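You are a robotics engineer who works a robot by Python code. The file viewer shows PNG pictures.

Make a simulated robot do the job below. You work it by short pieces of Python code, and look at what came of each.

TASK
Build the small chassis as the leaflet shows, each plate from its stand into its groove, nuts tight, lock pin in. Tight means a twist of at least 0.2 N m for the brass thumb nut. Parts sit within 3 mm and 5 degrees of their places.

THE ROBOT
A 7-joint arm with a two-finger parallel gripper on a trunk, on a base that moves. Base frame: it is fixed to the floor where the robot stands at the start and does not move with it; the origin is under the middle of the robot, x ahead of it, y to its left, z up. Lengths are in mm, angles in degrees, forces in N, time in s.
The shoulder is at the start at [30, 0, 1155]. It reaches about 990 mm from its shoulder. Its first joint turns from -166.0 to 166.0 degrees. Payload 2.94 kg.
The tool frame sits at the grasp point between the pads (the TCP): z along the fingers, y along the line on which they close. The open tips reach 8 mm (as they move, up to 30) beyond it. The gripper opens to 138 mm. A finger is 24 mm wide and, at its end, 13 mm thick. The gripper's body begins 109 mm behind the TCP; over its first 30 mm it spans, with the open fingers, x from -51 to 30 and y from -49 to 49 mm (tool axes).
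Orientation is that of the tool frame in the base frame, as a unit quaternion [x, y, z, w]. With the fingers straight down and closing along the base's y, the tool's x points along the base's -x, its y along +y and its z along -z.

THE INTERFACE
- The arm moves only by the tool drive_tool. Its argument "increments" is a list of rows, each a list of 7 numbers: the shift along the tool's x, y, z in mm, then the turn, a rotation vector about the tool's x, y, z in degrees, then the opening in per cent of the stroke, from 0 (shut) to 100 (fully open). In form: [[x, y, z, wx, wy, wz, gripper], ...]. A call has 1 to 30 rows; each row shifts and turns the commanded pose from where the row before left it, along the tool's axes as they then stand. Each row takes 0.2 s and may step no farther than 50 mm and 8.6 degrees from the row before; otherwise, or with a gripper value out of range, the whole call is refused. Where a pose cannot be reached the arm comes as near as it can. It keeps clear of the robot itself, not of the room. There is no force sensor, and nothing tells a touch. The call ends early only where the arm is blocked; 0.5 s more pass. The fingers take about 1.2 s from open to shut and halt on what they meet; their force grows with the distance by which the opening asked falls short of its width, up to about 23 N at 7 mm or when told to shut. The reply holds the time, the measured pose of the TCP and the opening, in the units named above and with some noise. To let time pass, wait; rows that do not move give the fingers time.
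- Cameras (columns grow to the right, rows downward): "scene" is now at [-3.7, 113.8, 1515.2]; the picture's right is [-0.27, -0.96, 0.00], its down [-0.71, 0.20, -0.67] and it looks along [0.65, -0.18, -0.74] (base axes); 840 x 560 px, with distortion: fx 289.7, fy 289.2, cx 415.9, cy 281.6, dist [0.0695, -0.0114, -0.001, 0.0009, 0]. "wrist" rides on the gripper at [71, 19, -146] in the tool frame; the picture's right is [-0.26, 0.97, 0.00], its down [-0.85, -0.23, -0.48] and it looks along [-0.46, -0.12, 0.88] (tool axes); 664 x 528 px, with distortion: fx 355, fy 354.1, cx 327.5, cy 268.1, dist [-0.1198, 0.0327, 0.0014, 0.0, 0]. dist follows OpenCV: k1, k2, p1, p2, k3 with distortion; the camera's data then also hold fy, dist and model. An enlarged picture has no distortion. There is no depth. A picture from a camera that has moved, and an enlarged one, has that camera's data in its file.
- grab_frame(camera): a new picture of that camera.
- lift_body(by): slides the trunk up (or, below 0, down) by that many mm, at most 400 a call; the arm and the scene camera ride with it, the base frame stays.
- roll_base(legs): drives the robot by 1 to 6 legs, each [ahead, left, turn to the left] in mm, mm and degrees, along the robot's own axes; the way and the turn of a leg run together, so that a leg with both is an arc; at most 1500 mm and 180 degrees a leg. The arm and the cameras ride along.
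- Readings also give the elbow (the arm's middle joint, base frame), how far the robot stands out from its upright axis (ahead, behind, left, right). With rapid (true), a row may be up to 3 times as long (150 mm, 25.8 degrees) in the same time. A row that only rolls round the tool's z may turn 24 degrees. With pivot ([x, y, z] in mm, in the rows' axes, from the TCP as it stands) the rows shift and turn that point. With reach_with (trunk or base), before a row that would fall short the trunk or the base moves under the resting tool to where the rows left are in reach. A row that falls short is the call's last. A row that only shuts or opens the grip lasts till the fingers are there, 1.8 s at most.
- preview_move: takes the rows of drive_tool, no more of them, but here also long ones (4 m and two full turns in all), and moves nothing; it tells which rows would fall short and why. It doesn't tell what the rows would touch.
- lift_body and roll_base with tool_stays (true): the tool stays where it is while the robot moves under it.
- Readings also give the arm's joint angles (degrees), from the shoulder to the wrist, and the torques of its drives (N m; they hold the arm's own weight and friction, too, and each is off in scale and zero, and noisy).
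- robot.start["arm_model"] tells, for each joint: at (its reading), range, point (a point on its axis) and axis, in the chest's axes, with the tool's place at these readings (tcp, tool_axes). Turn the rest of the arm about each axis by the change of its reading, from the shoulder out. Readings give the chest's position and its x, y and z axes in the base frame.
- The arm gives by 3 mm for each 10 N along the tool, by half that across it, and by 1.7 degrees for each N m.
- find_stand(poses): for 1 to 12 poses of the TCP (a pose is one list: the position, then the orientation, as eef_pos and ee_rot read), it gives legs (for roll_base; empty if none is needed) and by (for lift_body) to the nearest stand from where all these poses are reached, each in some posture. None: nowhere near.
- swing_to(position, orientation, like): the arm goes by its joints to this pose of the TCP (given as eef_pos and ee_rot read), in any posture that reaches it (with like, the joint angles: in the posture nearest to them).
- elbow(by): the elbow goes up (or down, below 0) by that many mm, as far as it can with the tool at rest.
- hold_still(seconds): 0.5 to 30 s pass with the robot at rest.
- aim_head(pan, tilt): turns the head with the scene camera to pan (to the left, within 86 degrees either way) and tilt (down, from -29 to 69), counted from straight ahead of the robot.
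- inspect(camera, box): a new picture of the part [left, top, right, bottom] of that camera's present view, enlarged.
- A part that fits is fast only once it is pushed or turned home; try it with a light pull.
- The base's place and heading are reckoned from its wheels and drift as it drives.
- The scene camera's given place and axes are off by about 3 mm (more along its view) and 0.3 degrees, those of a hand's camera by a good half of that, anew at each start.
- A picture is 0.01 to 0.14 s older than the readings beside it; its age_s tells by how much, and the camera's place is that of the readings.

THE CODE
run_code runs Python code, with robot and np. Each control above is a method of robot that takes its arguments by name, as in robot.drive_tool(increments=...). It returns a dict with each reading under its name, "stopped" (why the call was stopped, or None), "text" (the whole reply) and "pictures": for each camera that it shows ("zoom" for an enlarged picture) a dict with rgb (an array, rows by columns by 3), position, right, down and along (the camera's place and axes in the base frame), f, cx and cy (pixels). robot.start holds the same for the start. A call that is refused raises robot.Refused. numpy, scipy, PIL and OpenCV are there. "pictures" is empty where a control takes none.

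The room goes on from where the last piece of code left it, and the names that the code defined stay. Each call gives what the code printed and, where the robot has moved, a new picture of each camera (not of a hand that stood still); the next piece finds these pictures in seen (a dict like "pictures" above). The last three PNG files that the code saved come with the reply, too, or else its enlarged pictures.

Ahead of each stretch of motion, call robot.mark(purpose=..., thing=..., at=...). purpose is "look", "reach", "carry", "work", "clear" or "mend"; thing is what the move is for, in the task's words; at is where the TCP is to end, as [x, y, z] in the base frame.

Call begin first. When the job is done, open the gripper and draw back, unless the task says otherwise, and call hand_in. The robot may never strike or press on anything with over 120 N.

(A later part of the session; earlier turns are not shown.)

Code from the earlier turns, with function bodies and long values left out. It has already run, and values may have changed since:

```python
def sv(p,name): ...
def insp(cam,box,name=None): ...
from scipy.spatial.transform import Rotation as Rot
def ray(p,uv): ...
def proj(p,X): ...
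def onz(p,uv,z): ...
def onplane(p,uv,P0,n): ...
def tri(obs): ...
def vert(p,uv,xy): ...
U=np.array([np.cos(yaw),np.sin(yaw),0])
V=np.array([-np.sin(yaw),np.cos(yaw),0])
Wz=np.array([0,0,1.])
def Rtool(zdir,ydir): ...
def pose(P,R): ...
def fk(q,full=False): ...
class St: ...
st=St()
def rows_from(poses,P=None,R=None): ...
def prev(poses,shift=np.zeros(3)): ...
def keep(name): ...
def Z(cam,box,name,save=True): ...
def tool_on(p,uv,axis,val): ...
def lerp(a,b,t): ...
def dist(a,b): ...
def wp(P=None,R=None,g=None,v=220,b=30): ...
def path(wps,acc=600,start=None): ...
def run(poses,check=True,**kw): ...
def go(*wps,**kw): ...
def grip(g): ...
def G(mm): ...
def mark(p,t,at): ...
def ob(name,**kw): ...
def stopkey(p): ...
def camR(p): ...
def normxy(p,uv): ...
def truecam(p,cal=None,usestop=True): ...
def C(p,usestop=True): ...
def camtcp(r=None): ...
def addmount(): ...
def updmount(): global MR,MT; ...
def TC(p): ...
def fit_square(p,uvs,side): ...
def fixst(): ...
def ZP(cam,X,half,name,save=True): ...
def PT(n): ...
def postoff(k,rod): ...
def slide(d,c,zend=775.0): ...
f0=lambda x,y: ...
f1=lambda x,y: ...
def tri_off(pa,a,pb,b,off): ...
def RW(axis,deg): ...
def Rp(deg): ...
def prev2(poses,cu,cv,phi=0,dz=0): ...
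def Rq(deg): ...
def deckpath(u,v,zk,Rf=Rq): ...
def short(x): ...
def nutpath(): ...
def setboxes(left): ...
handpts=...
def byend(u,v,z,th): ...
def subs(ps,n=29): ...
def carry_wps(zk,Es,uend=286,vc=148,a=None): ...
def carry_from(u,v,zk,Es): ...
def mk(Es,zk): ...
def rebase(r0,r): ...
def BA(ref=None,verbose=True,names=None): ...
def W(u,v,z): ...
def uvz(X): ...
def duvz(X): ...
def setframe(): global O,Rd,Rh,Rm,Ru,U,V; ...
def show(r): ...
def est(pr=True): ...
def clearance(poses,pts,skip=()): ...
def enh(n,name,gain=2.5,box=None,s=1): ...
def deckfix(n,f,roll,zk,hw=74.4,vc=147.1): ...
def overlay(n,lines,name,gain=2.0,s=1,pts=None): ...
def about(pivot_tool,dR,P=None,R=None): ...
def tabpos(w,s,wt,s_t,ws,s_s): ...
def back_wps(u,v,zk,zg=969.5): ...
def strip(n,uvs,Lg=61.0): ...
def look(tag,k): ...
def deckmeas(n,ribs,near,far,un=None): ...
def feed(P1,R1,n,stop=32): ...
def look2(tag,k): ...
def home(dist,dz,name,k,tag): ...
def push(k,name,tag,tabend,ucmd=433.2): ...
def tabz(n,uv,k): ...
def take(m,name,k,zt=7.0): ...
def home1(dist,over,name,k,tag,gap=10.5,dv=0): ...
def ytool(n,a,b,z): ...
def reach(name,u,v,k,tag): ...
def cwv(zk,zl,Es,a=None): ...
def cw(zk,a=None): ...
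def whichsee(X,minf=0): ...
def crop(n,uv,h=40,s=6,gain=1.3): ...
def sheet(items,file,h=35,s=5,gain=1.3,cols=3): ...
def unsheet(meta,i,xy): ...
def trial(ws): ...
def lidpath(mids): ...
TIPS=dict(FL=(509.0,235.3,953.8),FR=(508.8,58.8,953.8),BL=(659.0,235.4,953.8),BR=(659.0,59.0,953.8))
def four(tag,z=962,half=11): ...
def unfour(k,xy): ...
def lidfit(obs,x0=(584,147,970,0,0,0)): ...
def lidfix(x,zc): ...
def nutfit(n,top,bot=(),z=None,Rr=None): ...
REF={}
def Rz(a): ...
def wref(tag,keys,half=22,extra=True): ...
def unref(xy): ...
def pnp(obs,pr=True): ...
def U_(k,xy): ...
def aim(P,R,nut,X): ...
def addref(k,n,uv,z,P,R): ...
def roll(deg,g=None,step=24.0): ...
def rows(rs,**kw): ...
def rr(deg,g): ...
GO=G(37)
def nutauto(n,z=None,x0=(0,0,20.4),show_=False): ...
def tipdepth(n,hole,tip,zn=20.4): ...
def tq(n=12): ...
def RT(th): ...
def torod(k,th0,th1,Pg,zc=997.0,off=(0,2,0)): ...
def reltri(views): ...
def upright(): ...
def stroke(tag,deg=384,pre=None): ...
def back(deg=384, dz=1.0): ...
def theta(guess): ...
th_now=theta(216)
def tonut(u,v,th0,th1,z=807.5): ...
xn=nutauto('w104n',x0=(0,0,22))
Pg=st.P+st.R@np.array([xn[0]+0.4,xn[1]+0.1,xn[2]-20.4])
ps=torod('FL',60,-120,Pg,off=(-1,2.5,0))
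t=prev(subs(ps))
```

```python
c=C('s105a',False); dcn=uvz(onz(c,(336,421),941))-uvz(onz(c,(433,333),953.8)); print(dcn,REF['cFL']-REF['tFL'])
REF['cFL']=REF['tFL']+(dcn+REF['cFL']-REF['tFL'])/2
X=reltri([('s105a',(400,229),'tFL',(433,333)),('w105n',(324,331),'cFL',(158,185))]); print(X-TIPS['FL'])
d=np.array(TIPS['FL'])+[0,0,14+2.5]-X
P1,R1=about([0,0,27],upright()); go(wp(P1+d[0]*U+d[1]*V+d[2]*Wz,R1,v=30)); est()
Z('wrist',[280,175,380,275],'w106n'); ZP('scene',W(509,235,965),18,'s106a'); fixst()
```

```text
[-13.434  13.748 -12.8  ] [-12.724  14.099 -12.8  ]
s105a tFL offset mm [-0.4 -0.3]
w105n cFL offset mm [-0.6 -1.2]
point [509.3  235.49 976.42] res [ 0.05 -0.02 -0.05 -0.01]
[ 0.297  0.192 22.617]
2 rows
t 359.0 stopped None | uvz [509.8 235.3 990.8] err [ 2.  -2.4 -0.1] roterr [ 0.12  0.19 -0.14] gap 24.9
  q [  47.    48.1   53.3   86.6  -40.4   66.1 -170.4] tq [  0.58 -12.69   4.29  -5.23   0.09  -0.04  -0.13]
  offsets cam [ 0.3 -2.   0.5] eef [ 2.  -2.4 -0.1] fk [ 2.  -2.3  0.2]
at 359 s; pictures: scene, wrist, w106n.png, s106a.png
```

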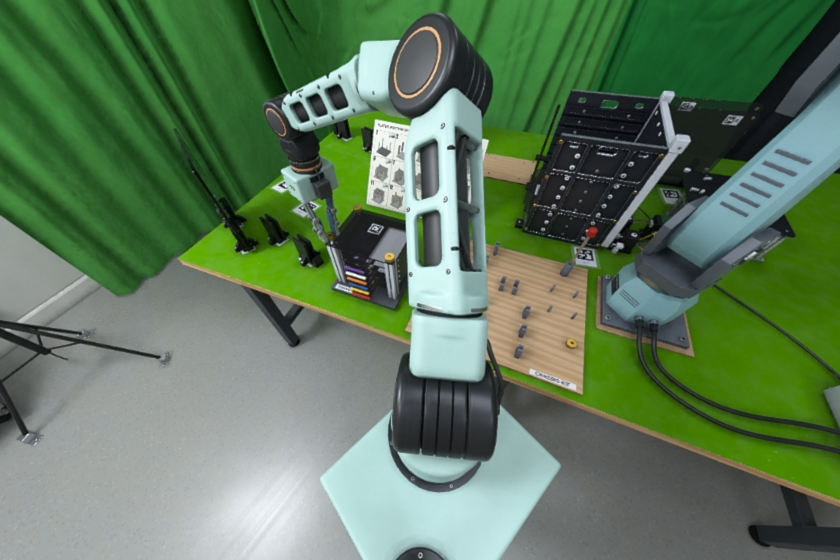

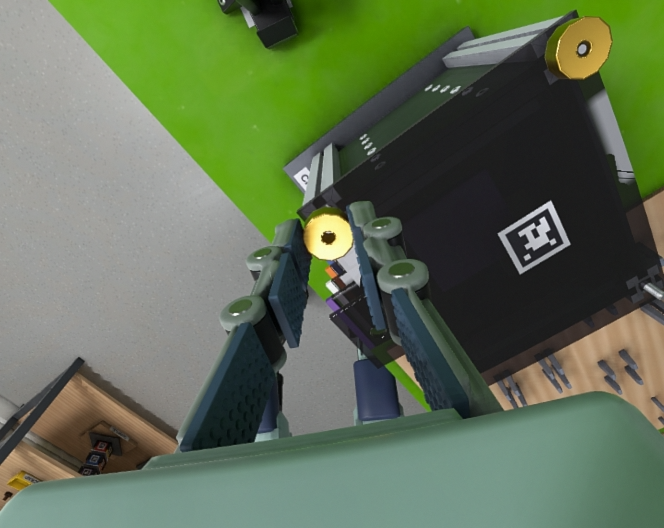

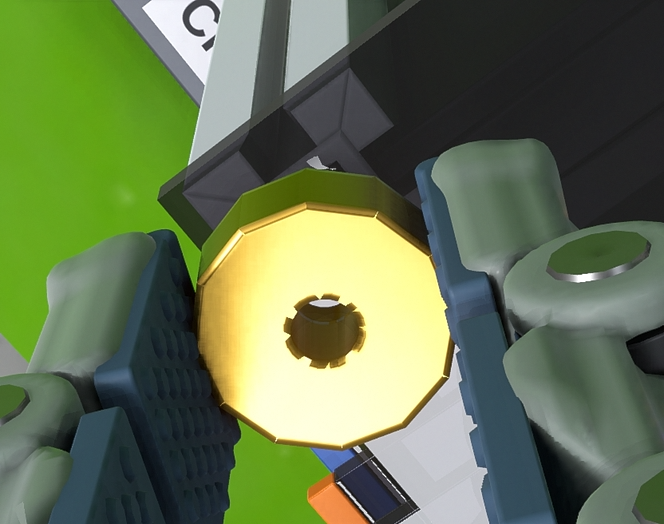

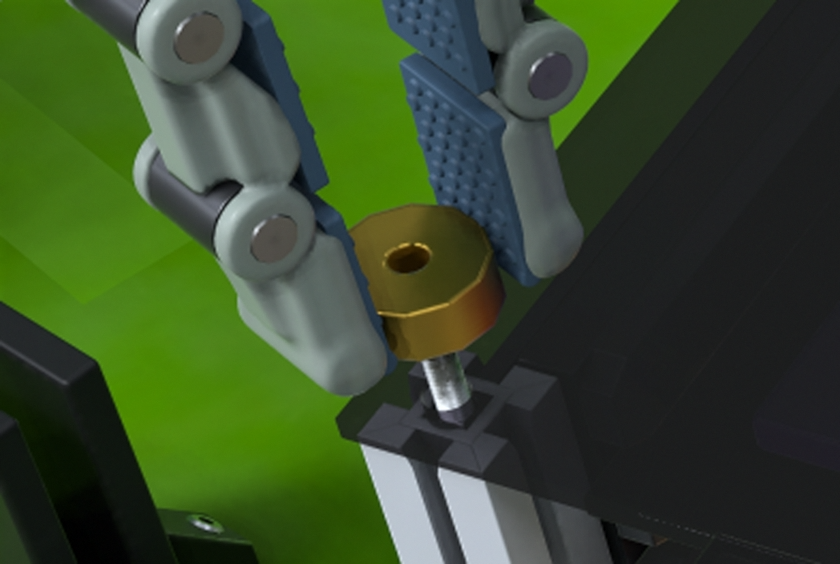

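```python
X=reltri([('s106a',(407,258),'tFL',(433,333)),('w106n',(324,331),'cFL',(157,199))]); d=np.array(TIPS['FL'])+[0,0,14]-X; print(d)
if np.hypot(*d[:2])<1.3:
    Pa=st.P+d[0]*U+d[1]*V
    go(wp(Pa+(d[2]+0.8)*Wz,v=15,b=0.3),wp(Pa+(d[2]-6)*Wz,v=20)); est()
    Z('wrist',[280,175,380,275],'w107n'); ZP('scene',W(509,235,965),18,'s107a'); fixst()
```

```text
s106a tFL offset mm [-0.3 -0.4]
w106n cFL offset mm [-1.4 -0. ]
point [508.85 235.41 970.59] res [ 0.13 -0.05 -0.12 -0.02]
[ 0.152 -0.113 -2.786]
4 rows
t 360.2 stopped None | uvz [510.6 235.3 980.1] err [ 2.6 -2.3 -2. ] roterr [ 0.12  0.19 -0.14] gap 24.9
  q [  46.7   48.7   52.7   87.2  -40.9   65.  -170. ] tq [  0.32 -12.36   4.37  -5.04   0.39   0.11  -0.26]
  offsets cam [ 0.9 -2.9 -0.5] eef [ 2.6 -2.3 -2. ] fk [ 0.8 -2.1 -1.1]
at 360 s; pictures: scene, wrist, w107n.png, s107a.png
```

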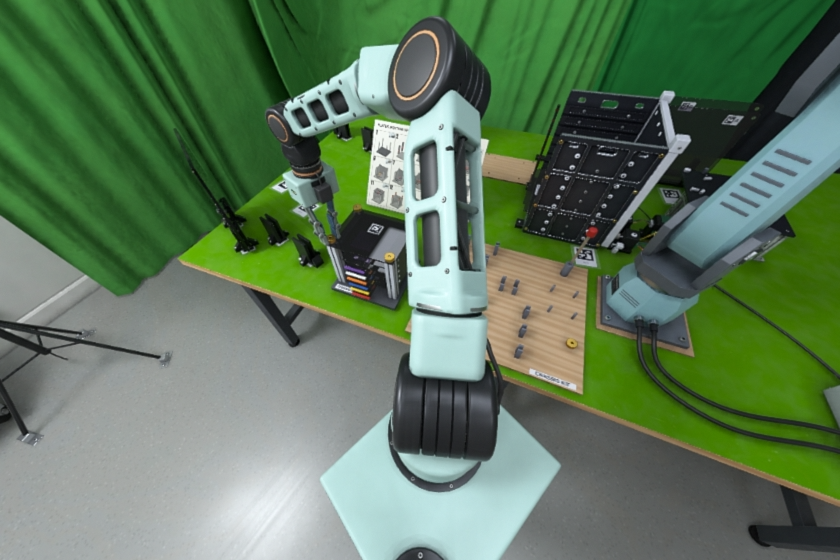

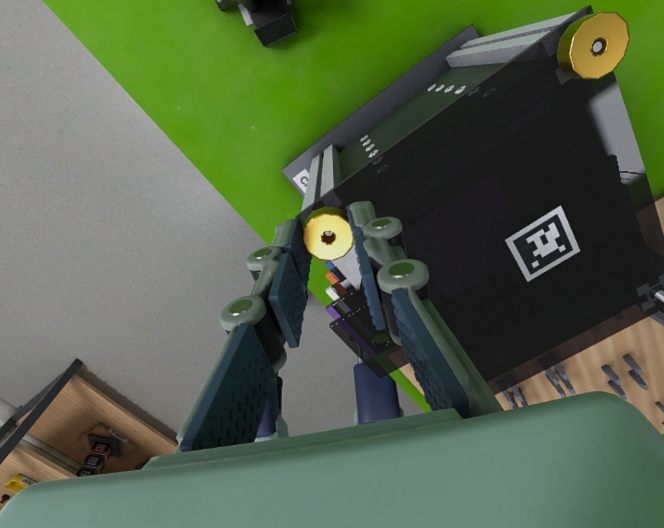

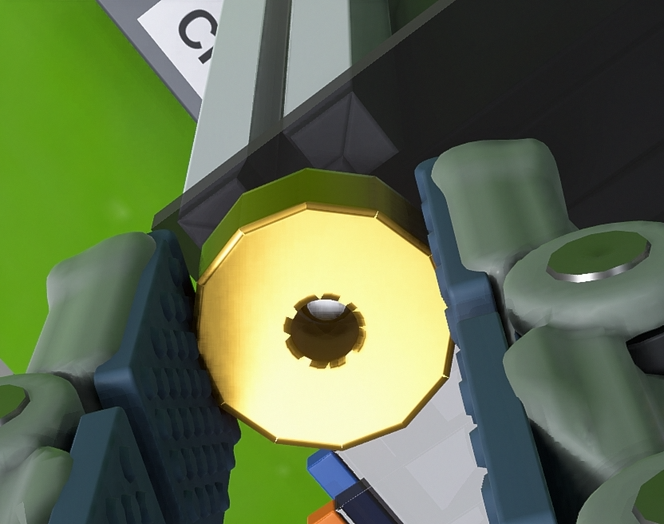

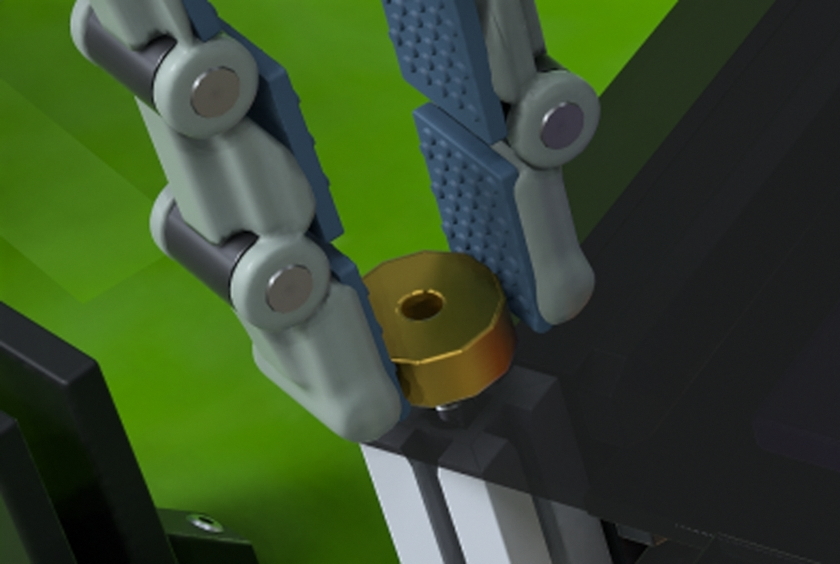

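```python
mark('work','thumb nut',W(509,235.3,976))
rs=[[0,0,2.3,0,0,0,0],[0,0,2.0,0,0,0,0],[0,0,0,0,0,0,0]]+rr(384,0)
t=robot.preview_move(increments=rs)['text']; print(t); assert 'every' in t
rows(rs); est(); Z('wrist',[280,175,380,275],'w108n'); fixst()
rs=[[0,0,0,0,0,0,GO]]+rr(-384,GO); t=robot.preview_move(increments=rs)['text']; print(t); assert 'every' in t
rows(rs); est(); Z('wrist',[280,175,380,275],'w109n'); fixst()
```

```text
every row is in reach
t 364.6 stopped None | uvz [508.6 235.2 977.6] err [ 0.7 -2.4 -0.2] roterr [ 0.41 -0.1  -0.31] gap 25.4
  q [ -8.9  41.3 -33.2  87.5  25.3  58.6 168.8] tq [  0.06 -11.44  -2.11  -4.05   0.39   0.82  -0.24]
  turn range [20.0, -360.0]
  offsets cam [ 0.8 -2.4  0.5] eef [ 0.7 -2.4 -0.2] fk [ 2.  -2.5  0.8]
every row is in reach
t 368.6 stopped None | uvz [509.4 234.8 977.1] err [ 1.5 -2.8 -0.7] roterr [ 0.13 -0.07 -0.07] gap 37.2
  q [  46.5   48.8   52.3   87.4  -41.1   64.6 -170. ] tq [  0.36 -12.61   3.7   -5.15   0.23   0.01  -0.11]
  turn range [360.0, -10.0]
  offsets cam [ 1.2 -1.1 -0.8] eef [ 1.5 -2.8 -0.7] fk [ 1.2 -2.6 -1.5]
at 369 s; pictures: scene, wrist, w108n.png, w109n.png
```

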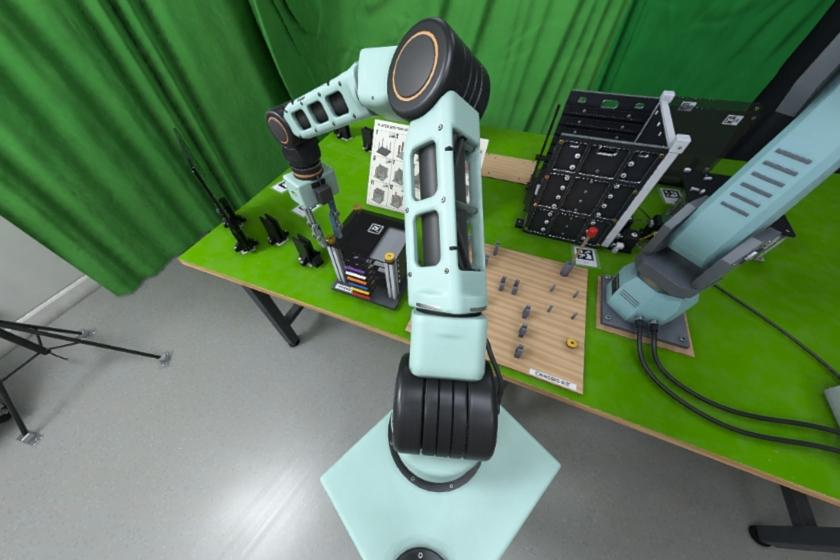

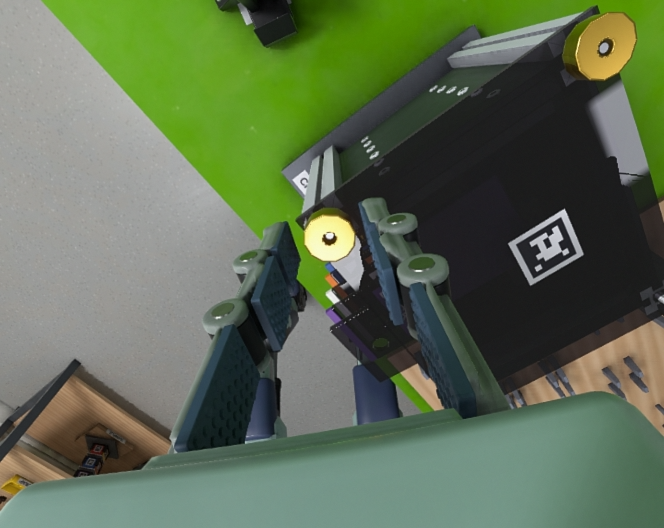

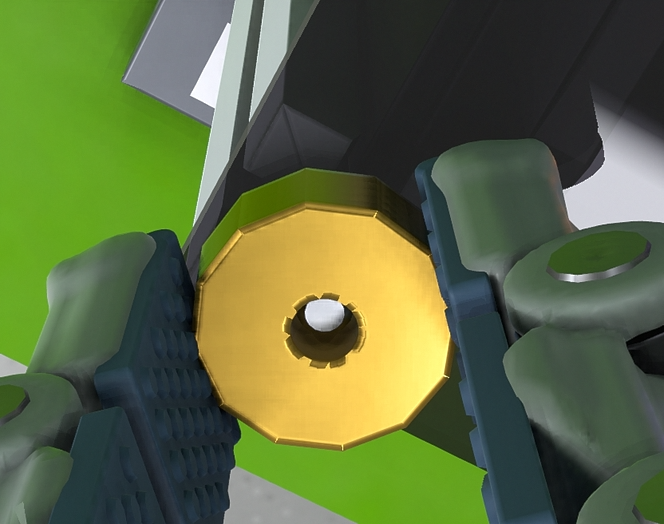

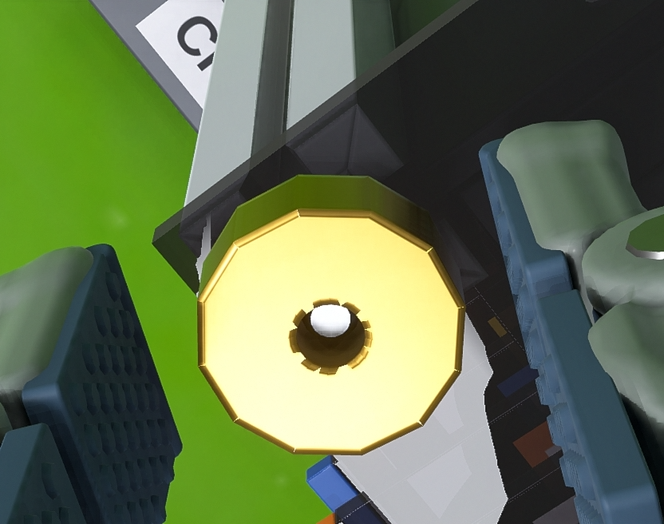

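```python
stroke('110',384); back(384,1.0); stroke('111',384); back(384,1.0); stroke('112',350)
```

```text
t 373.6 stopped None | uvz [509.4 236.1 974.9] err [ 1.4 -1.5 -2.9] roterr [ 0.37  0.01 -0.06] gap 26.7
  q [ -9.2  41.6 -33.7  87.8  26.   58.4 168.1] tq [ -1.   -14.87  -3.37  -6.75   0.19   0.77  -0.17]
  turn range [20.0, -360.0]
  offsets cam [ 0.8 -2.2 -1.8] eef [ 1.4 -1.5 -2.9] fk [ 1.9 -2.1 -2.3]
t 378.5 stopped None | uvz [509.7 235.9 974.6] err [ 1.7 -1.6 -2.2] roterr [ 0.33  0.05 -0.07] gap 37.1
  q [  46.4   48.7   51.8   87.5  -40.7   64.2 -170.2] tq [ -0.12 -12.45   3.8   -5.63   0.11   0.06  -0.23]
  turn range [360.0, -10.0]
t 383.2 stopped None | uvz [509.7 235.4 974.2] err [ 1.8 -2.1 -2.6] roterr [ 0.3   0.23 -0.31] gap 25.2
  q [ -9.3  41.9 -34.   87.5  26.4  58.8 168. ] tq [ -0.54 -15.08  -3.49  -7.47   0.22  -0.13  -0.28]
  turn range [20.0, -360.0]
  offsets cam [ 1.  -1.3 -3. ] eef [ 1.8 -2.1 -2.6] fk [ 2.2 -2.3 -1.9]
t 388.1 stopped None | uvz [509.4 233.2 975.3] err [ 1.4 -4.4 -0.5] roterr [ 0.37  0.2  -0.07] gap 37.2
  q [  46.8   48.9   52.5   87.7  -41.2   64.2 -169.9] tq [ -0.03 -12.39   3.89  -5.04   0.1   -0.02  -0.13]
  turn range [360.0, -10.0]
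t 392.2 stopped None | uvz [509.4 235.5 974.9] err [ 1.5 -2.1 -0.9] roterr [ 0.28 -0.1   0.18] gap 25.5
  q [ -4.4  39.9 -25.9  87.7  19.7  56.8 138.2] tq [  0.31 -13.02  -2.09  -5.77   0.3    1.11   0.18]
  turn range [60.0, -360.0]
  offsets cam [ 0.4 -0.5 -0.1] eef [ 1.5 -2.1 -0.9] fk [ 1.1 -1.6 -0.1]
at 392 s; pictures: scene, wrist, w110n.png, w111n.png, w112n.png
```

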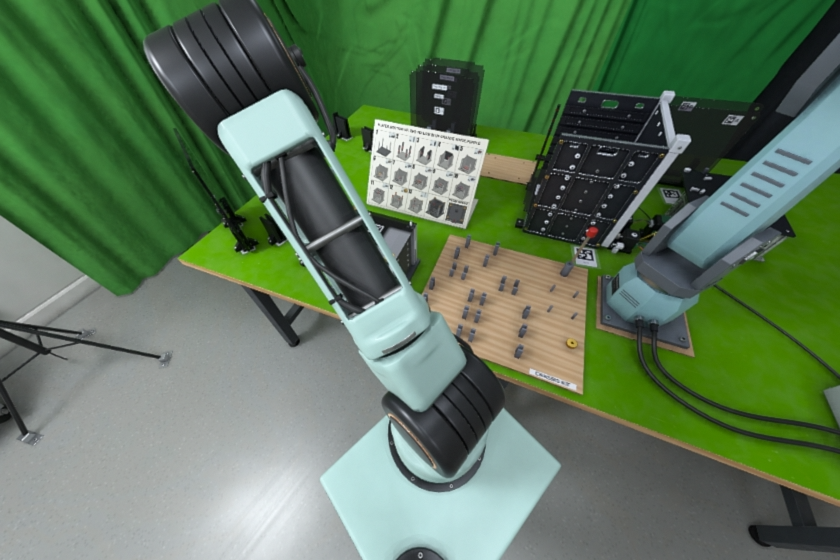

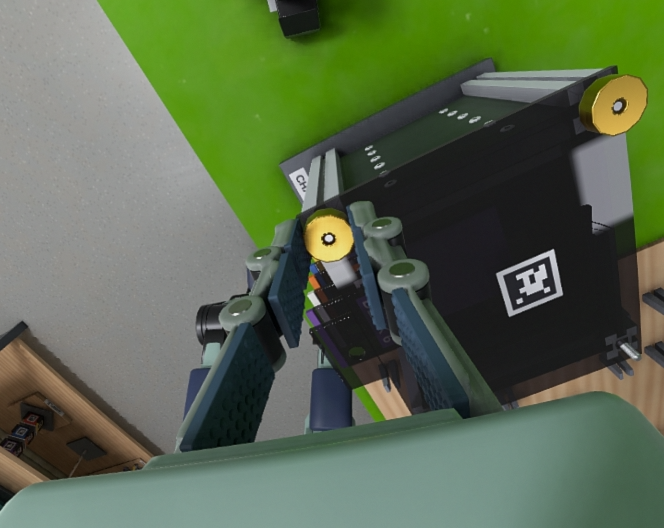

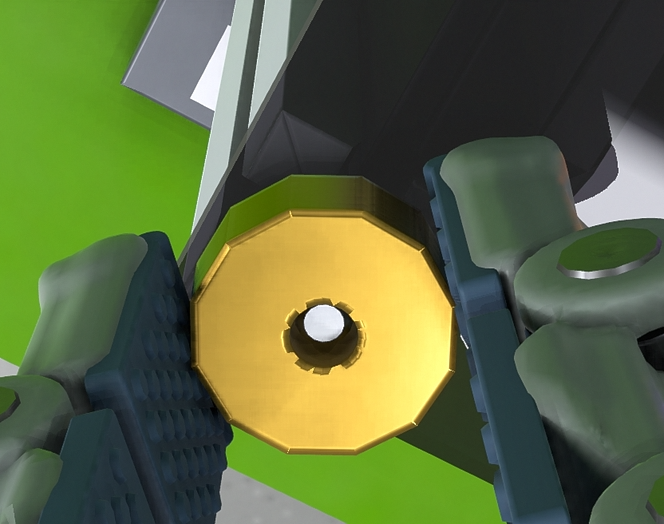

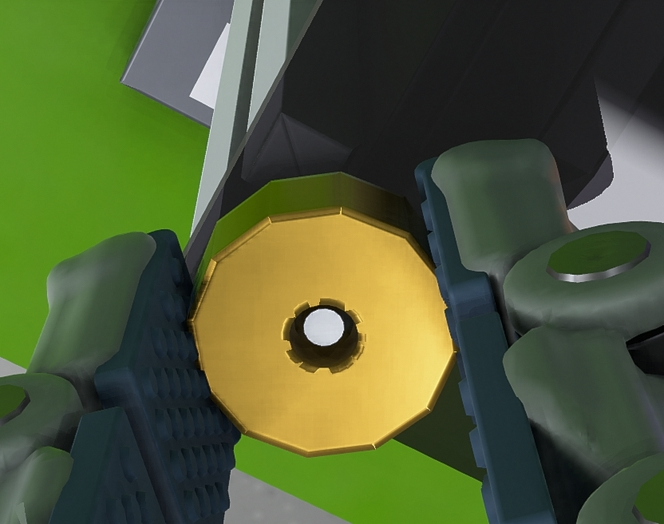

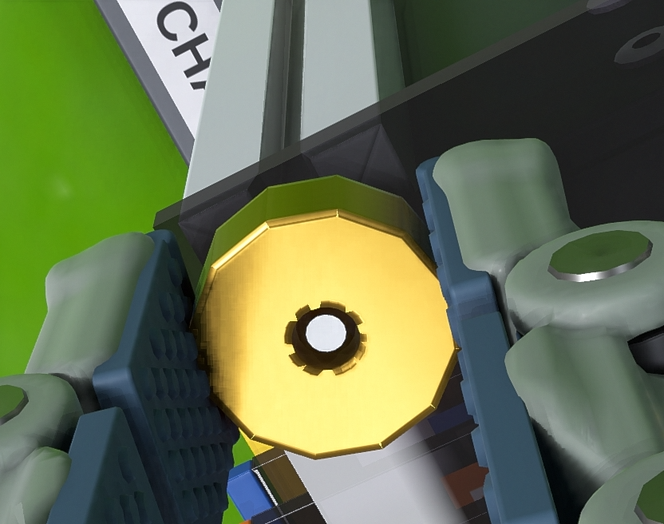

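```python
r=rows([[0,0,0,0,0,4,0]]); Z('wrist',[280,175,380,275],'w113n'); fixst()
Z('scene',[540,230,760,370],'s113a'); fixst()
```

```text
t 392.9 stopped None | uvz [509.4 235.1 975. ] err [ 1.5 -2.5 -0.8] roterr [ 0.13 -0.07  0.29] gap 25.9
  q [ -4.8  40.3 -26.7  87.4  20.3  57.4 141.5] tq [ -0.47 -13.35  -2.06  -5.25   0.6    0.9    0.32]
  turn range [50.0, -360.0]
at 393 s; pictures: scene, wrist, w113n.png, s113a.png
```

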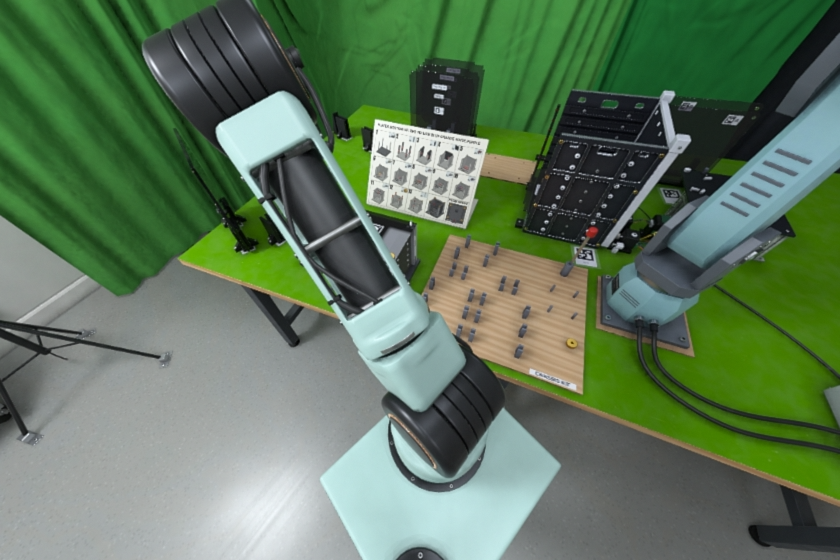

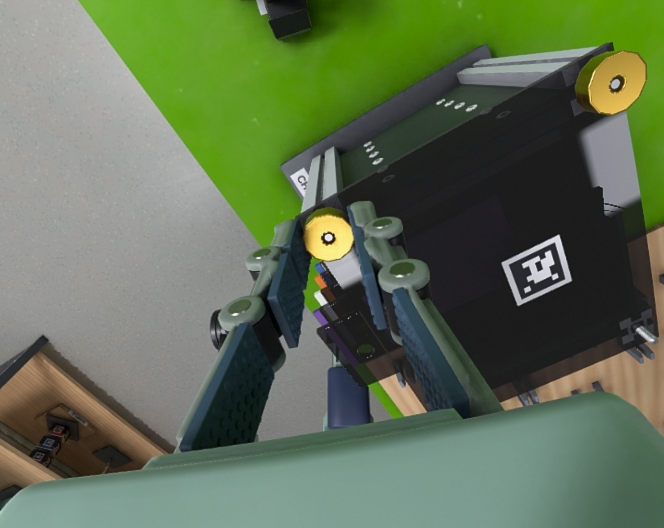

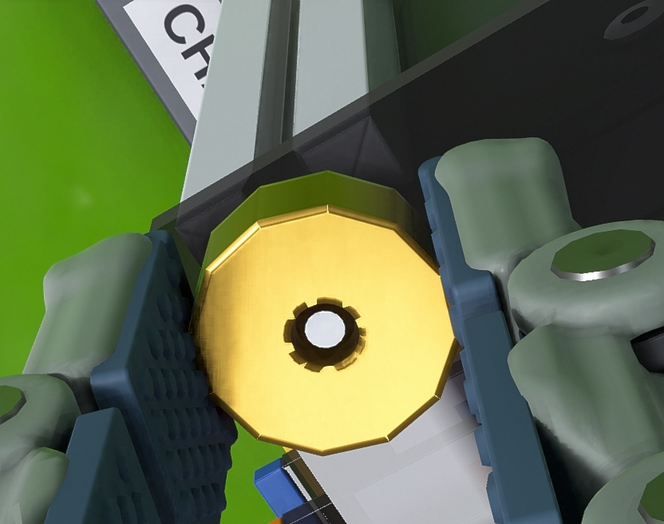

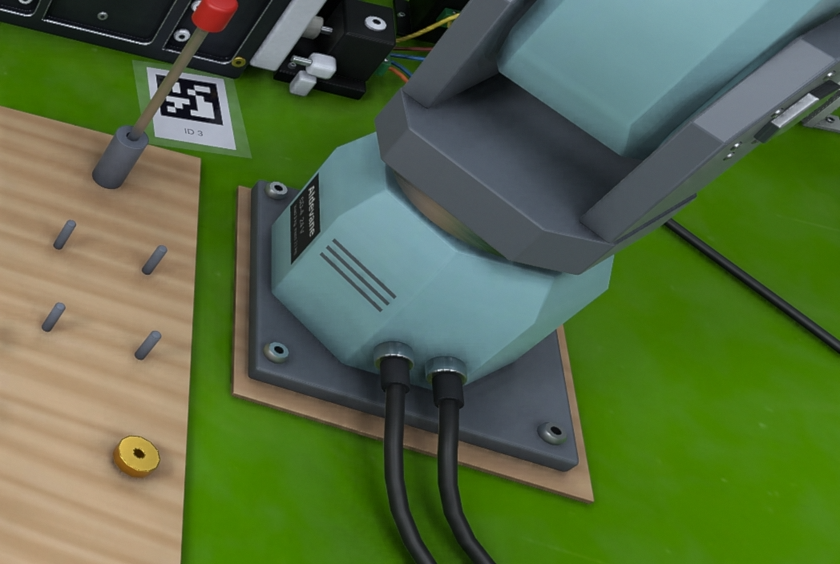

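```python
th_now=theta(234); print(th_now)
ps=tonut(540,-451.8,th_now,90); print(len(ps),clearance(ps[3:],handpts)); t=prev(subs(ps)); print(t); assert 'every' in t
mark('clear','thumb nut',W(509,235,1008))
rows([[0,0,0,0,0,0,GO]])
mark('reach','thumb nut',W(539.9,-453.4,803))
run(ps); est(); Z('wrist',[280,175,380,275],'w114n'); fixst(); xn=nutauto('w114n',x0=(0,0,22))
four('114',945)
Pg=st.P+st.R@np.array([xn[0]+0.4,xn[1]+0.1,xn[2]-20.4])
for th1 in(-85,-95,-105,-115):
    ps=torod('BR',90,th1,Pg); t=prev(subs(ps)); print(th1,len(ps),clearance(ps[3:],handpts),t[:60])
    for tot in (384,400):
        ps2=subs(ps,12)+[(ps[-1][0]-20*Wz,RT(th1+a_),0.) for a_ in np.linspace(24,tot,17)]; print('   with stroke:',tot,prev(ps2)[:100])
```

```text
234.0
23 {'chassis': (28.0, 0), 'tabs': (42.1, 0), 'table': (14.5, 19)}
every row is in reach
t 393.7 stopped None | uvz [508.3 234.5 974.3] err [ 0.4 -3.  -1.5] roterr [ 0.32  0.05 -0.2 ] gap 37.1
  q [ -4.9  40.2 -26.8  87.6  20.4  57.2 142.1] tq [  0.56 -12.68  -2.66  -6.59   0.12   0.19  -0.14]
  turn range [50.0, -360.0]
t 398.7 stopped None | uvz [ 539.3 -451.4  803.5] err [-0.7  0.4 -4. ] roterr [ 0.19  0.17 -0.11] gap 38.8
  q [ 90.8  47.1  -8.9 107.9  15.   26.5 -84.9] tq [  0.31 -13.06  -1.29  -3.36   0.19   0.03  -0.17]
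  offsets cam [ 0.1  0.1 -4.1] eef [-0.7  0.4 -4. ] fk [-1.  -0.6 -3.5]
nut [-0.14 -0.32 21.61  7.91] inliers 0.81
-85 24 {'chassis': (11.0, 20)} every row is in reach
   with stroke: 384 every row is in reach
   with stroke: 400 every row is in reach
-95 25 {'chassis': (11.0, 21)} every row is in reach
   with stroke: 384 every row is in reach
   with stroke: 400 every row is in reach
-105 26 {'chassis': (11.0, 22)} every row is in reach
   with stroke: 384 every row is in reach
   with stroke: 400 every row is in reach
-115 27 {'chassis': (11.0, 23)} every row is in reach
   with stroke: 384 every row is in reach
   with stroke: 400 every row is in reach
at 399 s; pictures: scene, wrist, w114n.png, four.png
```

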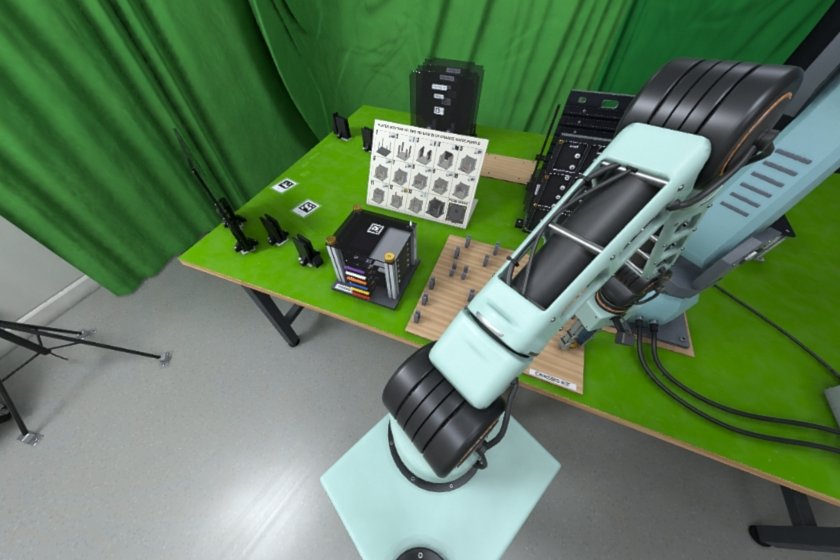

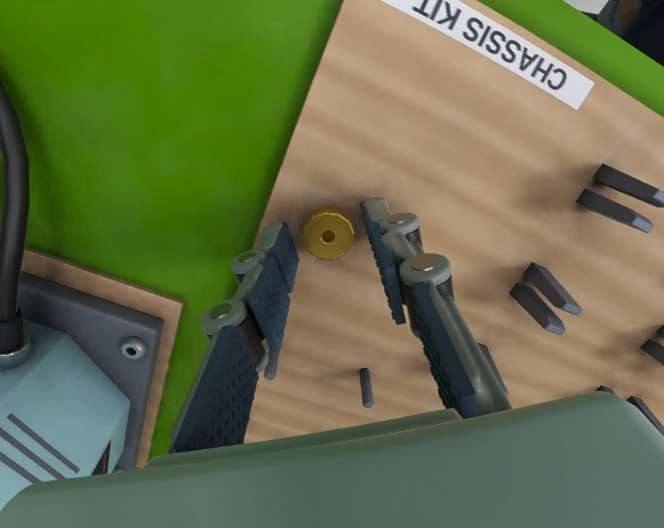

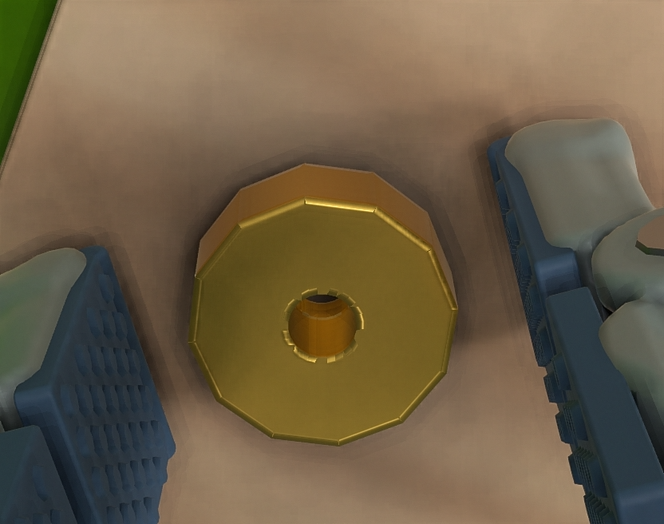

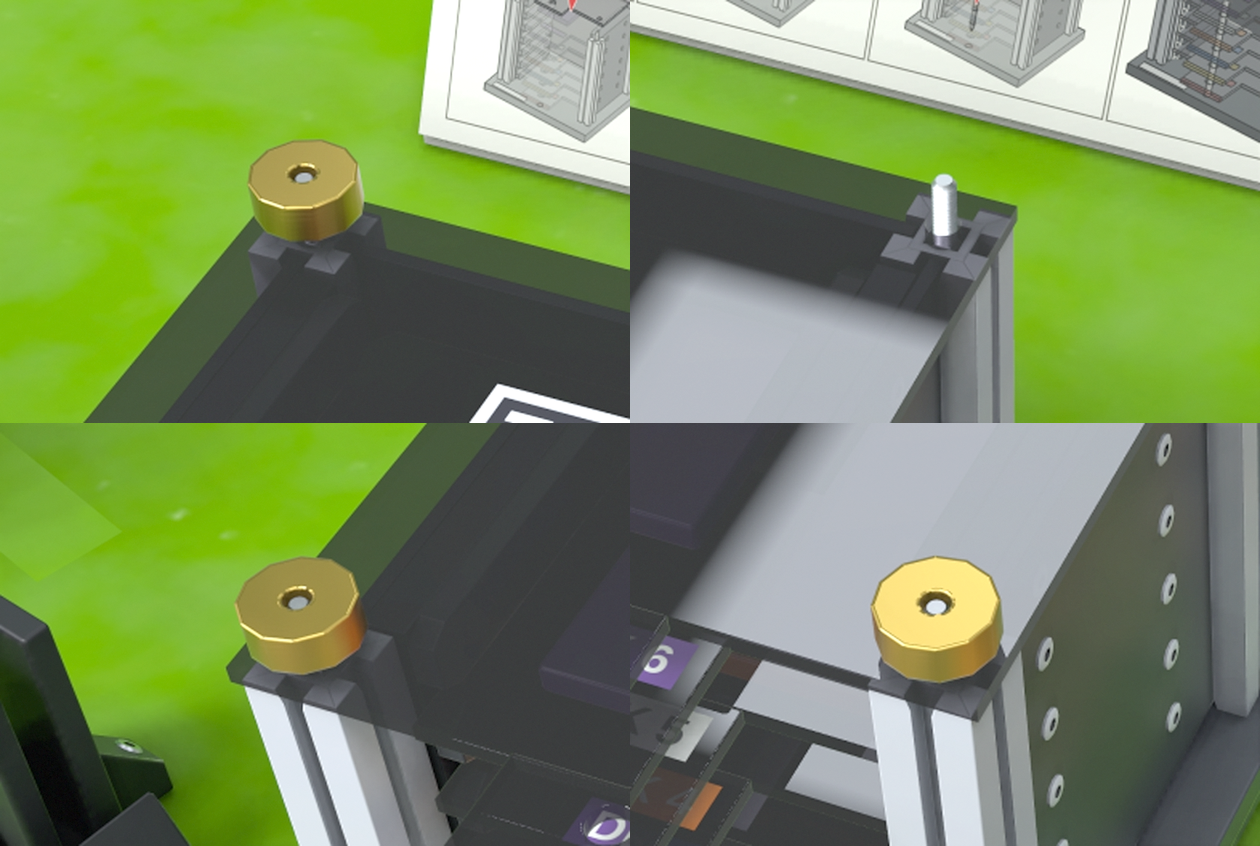

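```python
ps=torod('BR',90,-95,Pg,zc=996,off=(-1,2.5,0)); t=prev(subs(ps)); print(len(ps),clearance(ps[3:],handpts),t); assert 'every' in t
run([(Pg,st.R,G(34)),(Pg,st.R,0.)],check=False)
mark('carry','thumb nut',W(659,59,981))
run(ps,check=False); est()
Z('wrist',[280,175,380,275],'w115n'); ZP('scene',W(659,59,965),18,'s115a'); fixst()
```

```text
25 {'chassis': (10.0, 21)} every row is in reach
t 399.3 stopped None | uvz [ 539.  -453.9  802.6] err [-0.9 -1.7 -3.7] roterr [ 0.08  0.14 -0.11] gap 26.8
  q [ 91.   47.2  -8.8 107.9  15.   26.2 -85. ] tq [ -0.1  -12.72  -1.14  -3.08   0.15   0.2   -0.13]
t 404.8 stopped None | uvz [660.3  58.9 994.8] err [ 2.3 -2.6 -1.2] roterr [ 0.36 -0.37 -0.08] gap 26.8
  q [  67.8   46.3   48.5   84.7  -36.4   65.1 -172.2] tq [ -0.12 -12.38   3.37  -6.14   0.16   0.18  -0.24]
  offsets cam [ 0.4 -0.5 -0.4] eef [ 2.3 -2.6 -1.2] fk [ 1.7 -2.6 -1.4]
at 405 s; pictures: scene, wrist, w115n.png, s115a.png
```

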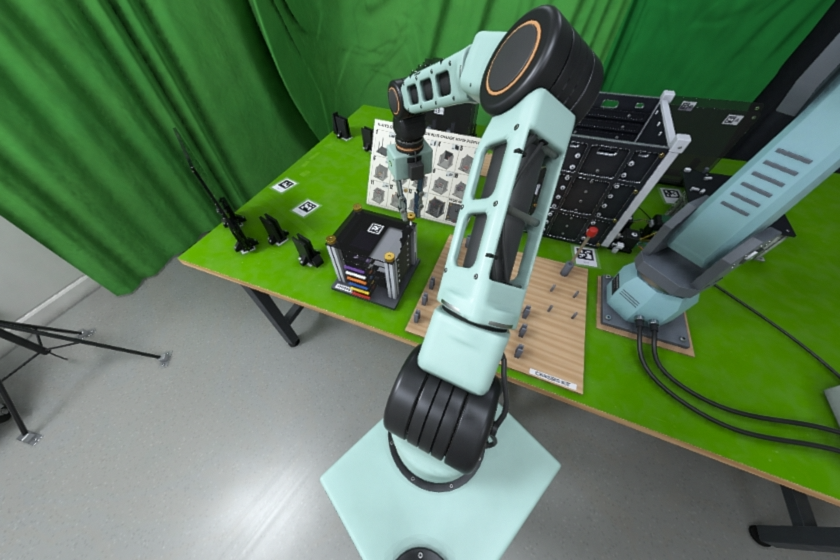

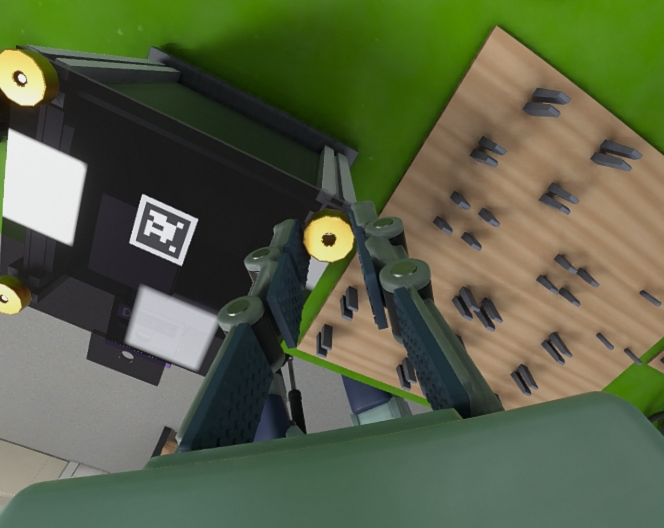

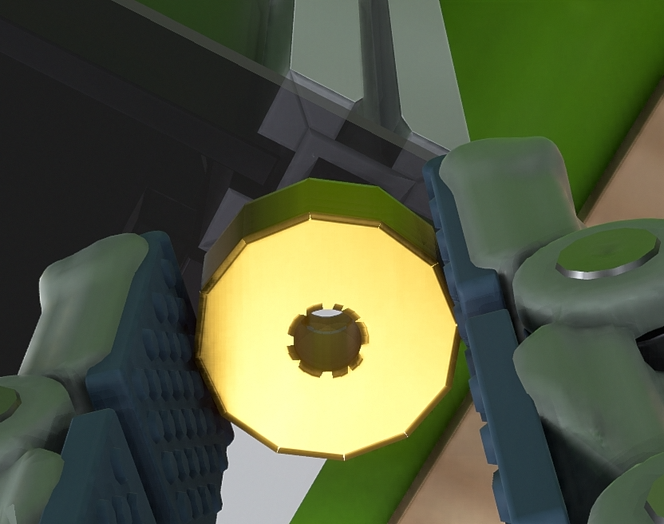

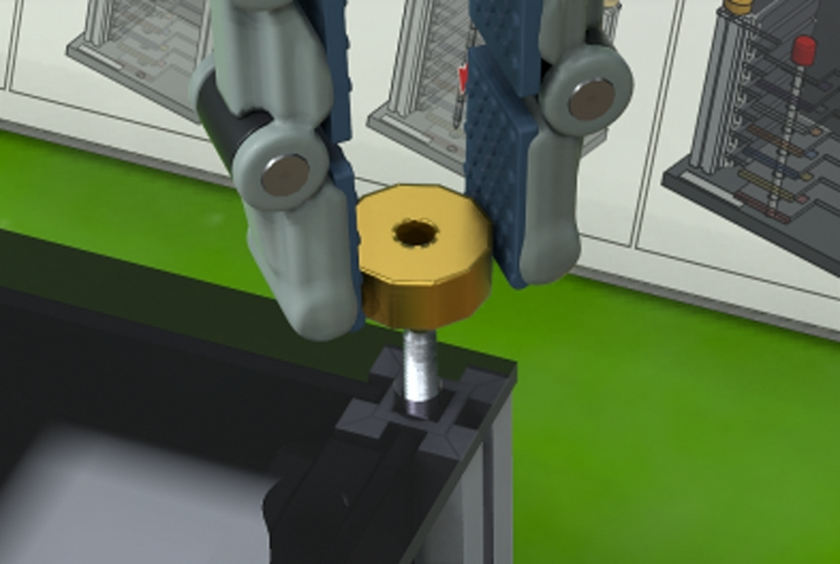

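```python
c=C('s114BR',False); T=uvz(onz(c,unfour('BR',(944,180)),953.8))
REF['pBR']=REF['tBR']+uvz(onz(c,unfour('BR',(922,195)),937))-T; REF['cBR']=REF['tBR']+uvz(onz(c,unfour('BR',(1017,206)),941))-T
print(REF['pBR']-REF['tBR'],REF['cBR']-REF['tBR'])
X=reltri([('s115a',(415,233),'cBR',(517,362)),('w115n',(328,340),'pBR',(291,71))]); d=np.array(TIPS['BR'])+[0,0,14]-X; print(d)
X2=reltri([('s115a',(415,233),'pBR',(388,348)),('w115n',(328,340),'pBR',(291,71))]); print(np.array(TIPS['BR'])+[0,0,14]-X2)
```

```text
[ 11.372  10.579 -16.8  ] [ 11.603 -13.618 -12.8  ]
s115a cBR offset mm [-0.5 -0.5]
w115n pBR offset mm [-2.2 -1.6]
point [657.61  58.65 975.56] res [ 0.25 -0.02 -0.23 -0.01]
[ 1.393  0.346 -7.757]
s115a pBR offset mm [-0.8 -0.4]
w115n pBR offset mm [-2.2 -1.6]
point [657.71  58.52 975.65] res [ 0.04 -0.   -0.04 -0.  ]
[ 1.29   0.477 -7.853]
at 405 s; pictures: none, as the robot has not moved
```

```python
P1,R1=about([0,0,27],upright()); go(wp(P1+1.2*U+0.4*V-5.0*Wz,R1,v=30)); est()
Z('wrist',[280,175,380,275],'w116n'); ZP('scene',W(659,59,965),18,'s116a'); fixst()
```

```text
2 rows
t 405.5 stopped None | uvz [661.  61. 989.] err [ 1.6 -1.1 -2. ] roterr [ 0.4   0.03 -0.19] gap 26.8
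  q [  67.3   47.2   48.1   84.   -36.4   65.5 -172.4] tq [  0.05 -13.12   3.47  -5.67   0.09  -0.02  -0.13]
  offsets cam [-0.6 -1.4 -1.2] eef [ 1.6 -1.1 -2. ] fk [ 0.5 -2.5 -2.2]
at 406 s; pictures: scene, wrist, w116n.png, s116a.png
```

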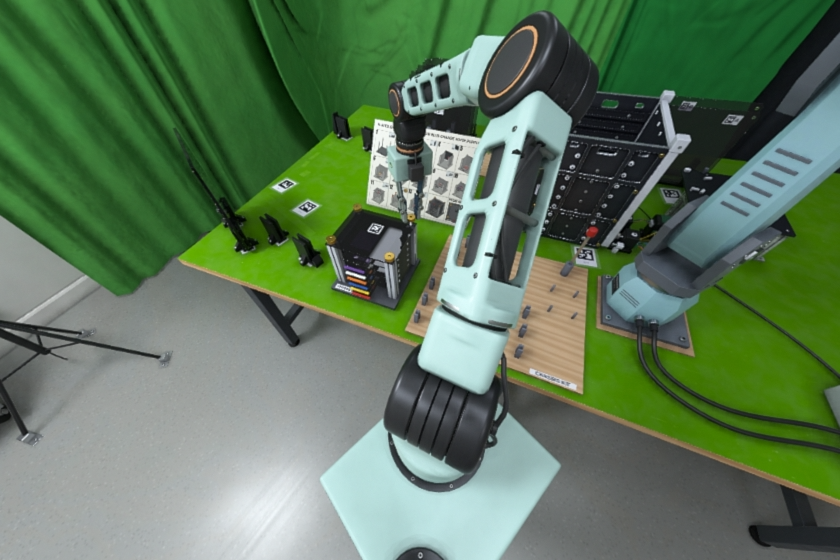

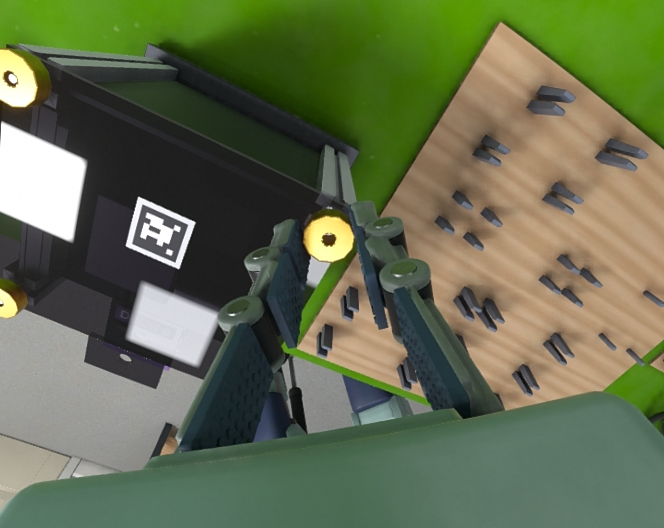

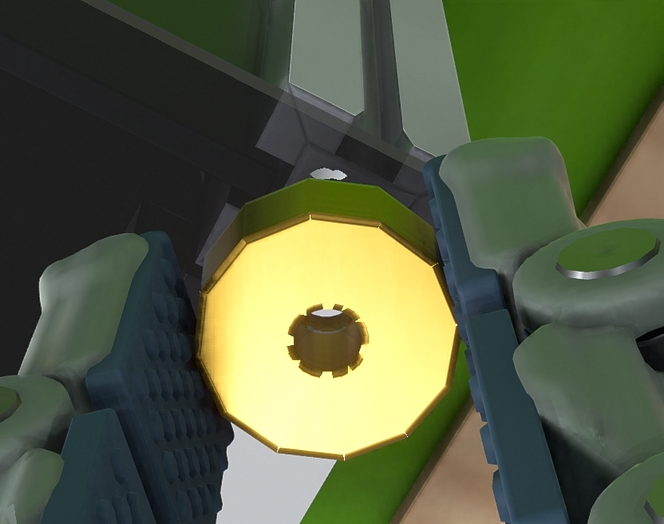

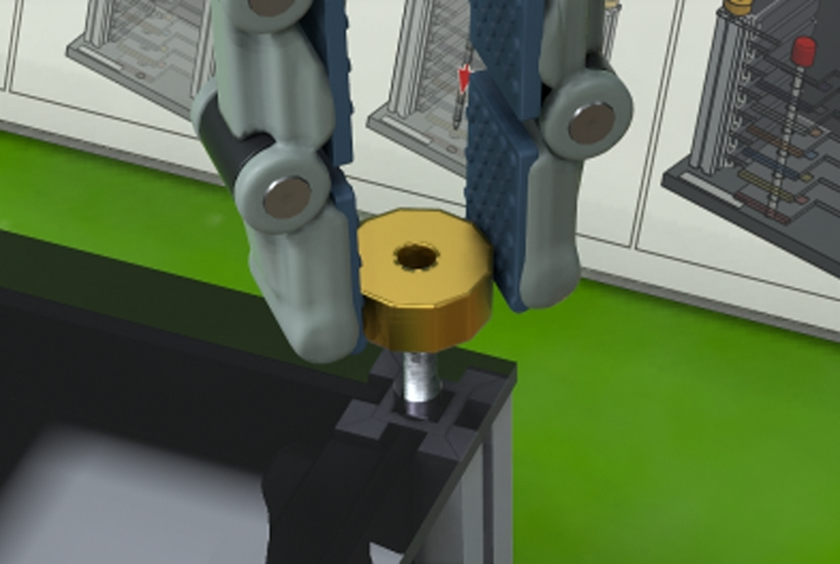

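```python
X=reltri([('s116a',(416,257),'pBR',(388,348)),('w116n',(328,340),'pBR',(289,82))]); d=np.array(TIPS['BR'])+[0,0,14]-X; print(d)
if np.hypot(*d[:2])<1.5:
    Pa=st.P+d[0]*U+d[1]*V
    go(wp(Pa+(d[2]+0.8)*Wz,v=15,b=0.3),wp(Pa+(d[2]-6)*Wz,v=20)); est()
    Z('wrist',[280,175,380,275],'w117n'); ZP('scene',W(659,59,965),18,'s117a'); fixst()
```

```text
s116a pBR offset mm [-0.7 -0.5]
w116n pBR offset mm [-2.1 -1. ]
point [658.    58.41 970.33] res [ 0.16 -0.01 -0.15 -0.01]
[ 0.999  0.586 -2.525]
4 rows
t 406.5 stopped None | uvz [660.4  60.2 982.1] err [ 0.1 -2.4 -0.4] roterr [ 0.47  0.17 -0.19] gap 26.8
  q [  67.1   47.9   47.6   84.   -36.8   64.9 -172.3] tq [  0.01 -12.79   3.25  -6.51  -0.28  -0.56  -0.25]
  offsets cam [ 1.  -2.3 -1.7] eef [ 0.1 -2.4 -0.4] fk [ 1.  -4.3 -1.3]
at 407 s; pictures: scene, wrist, w117n.png, s117a.png
```

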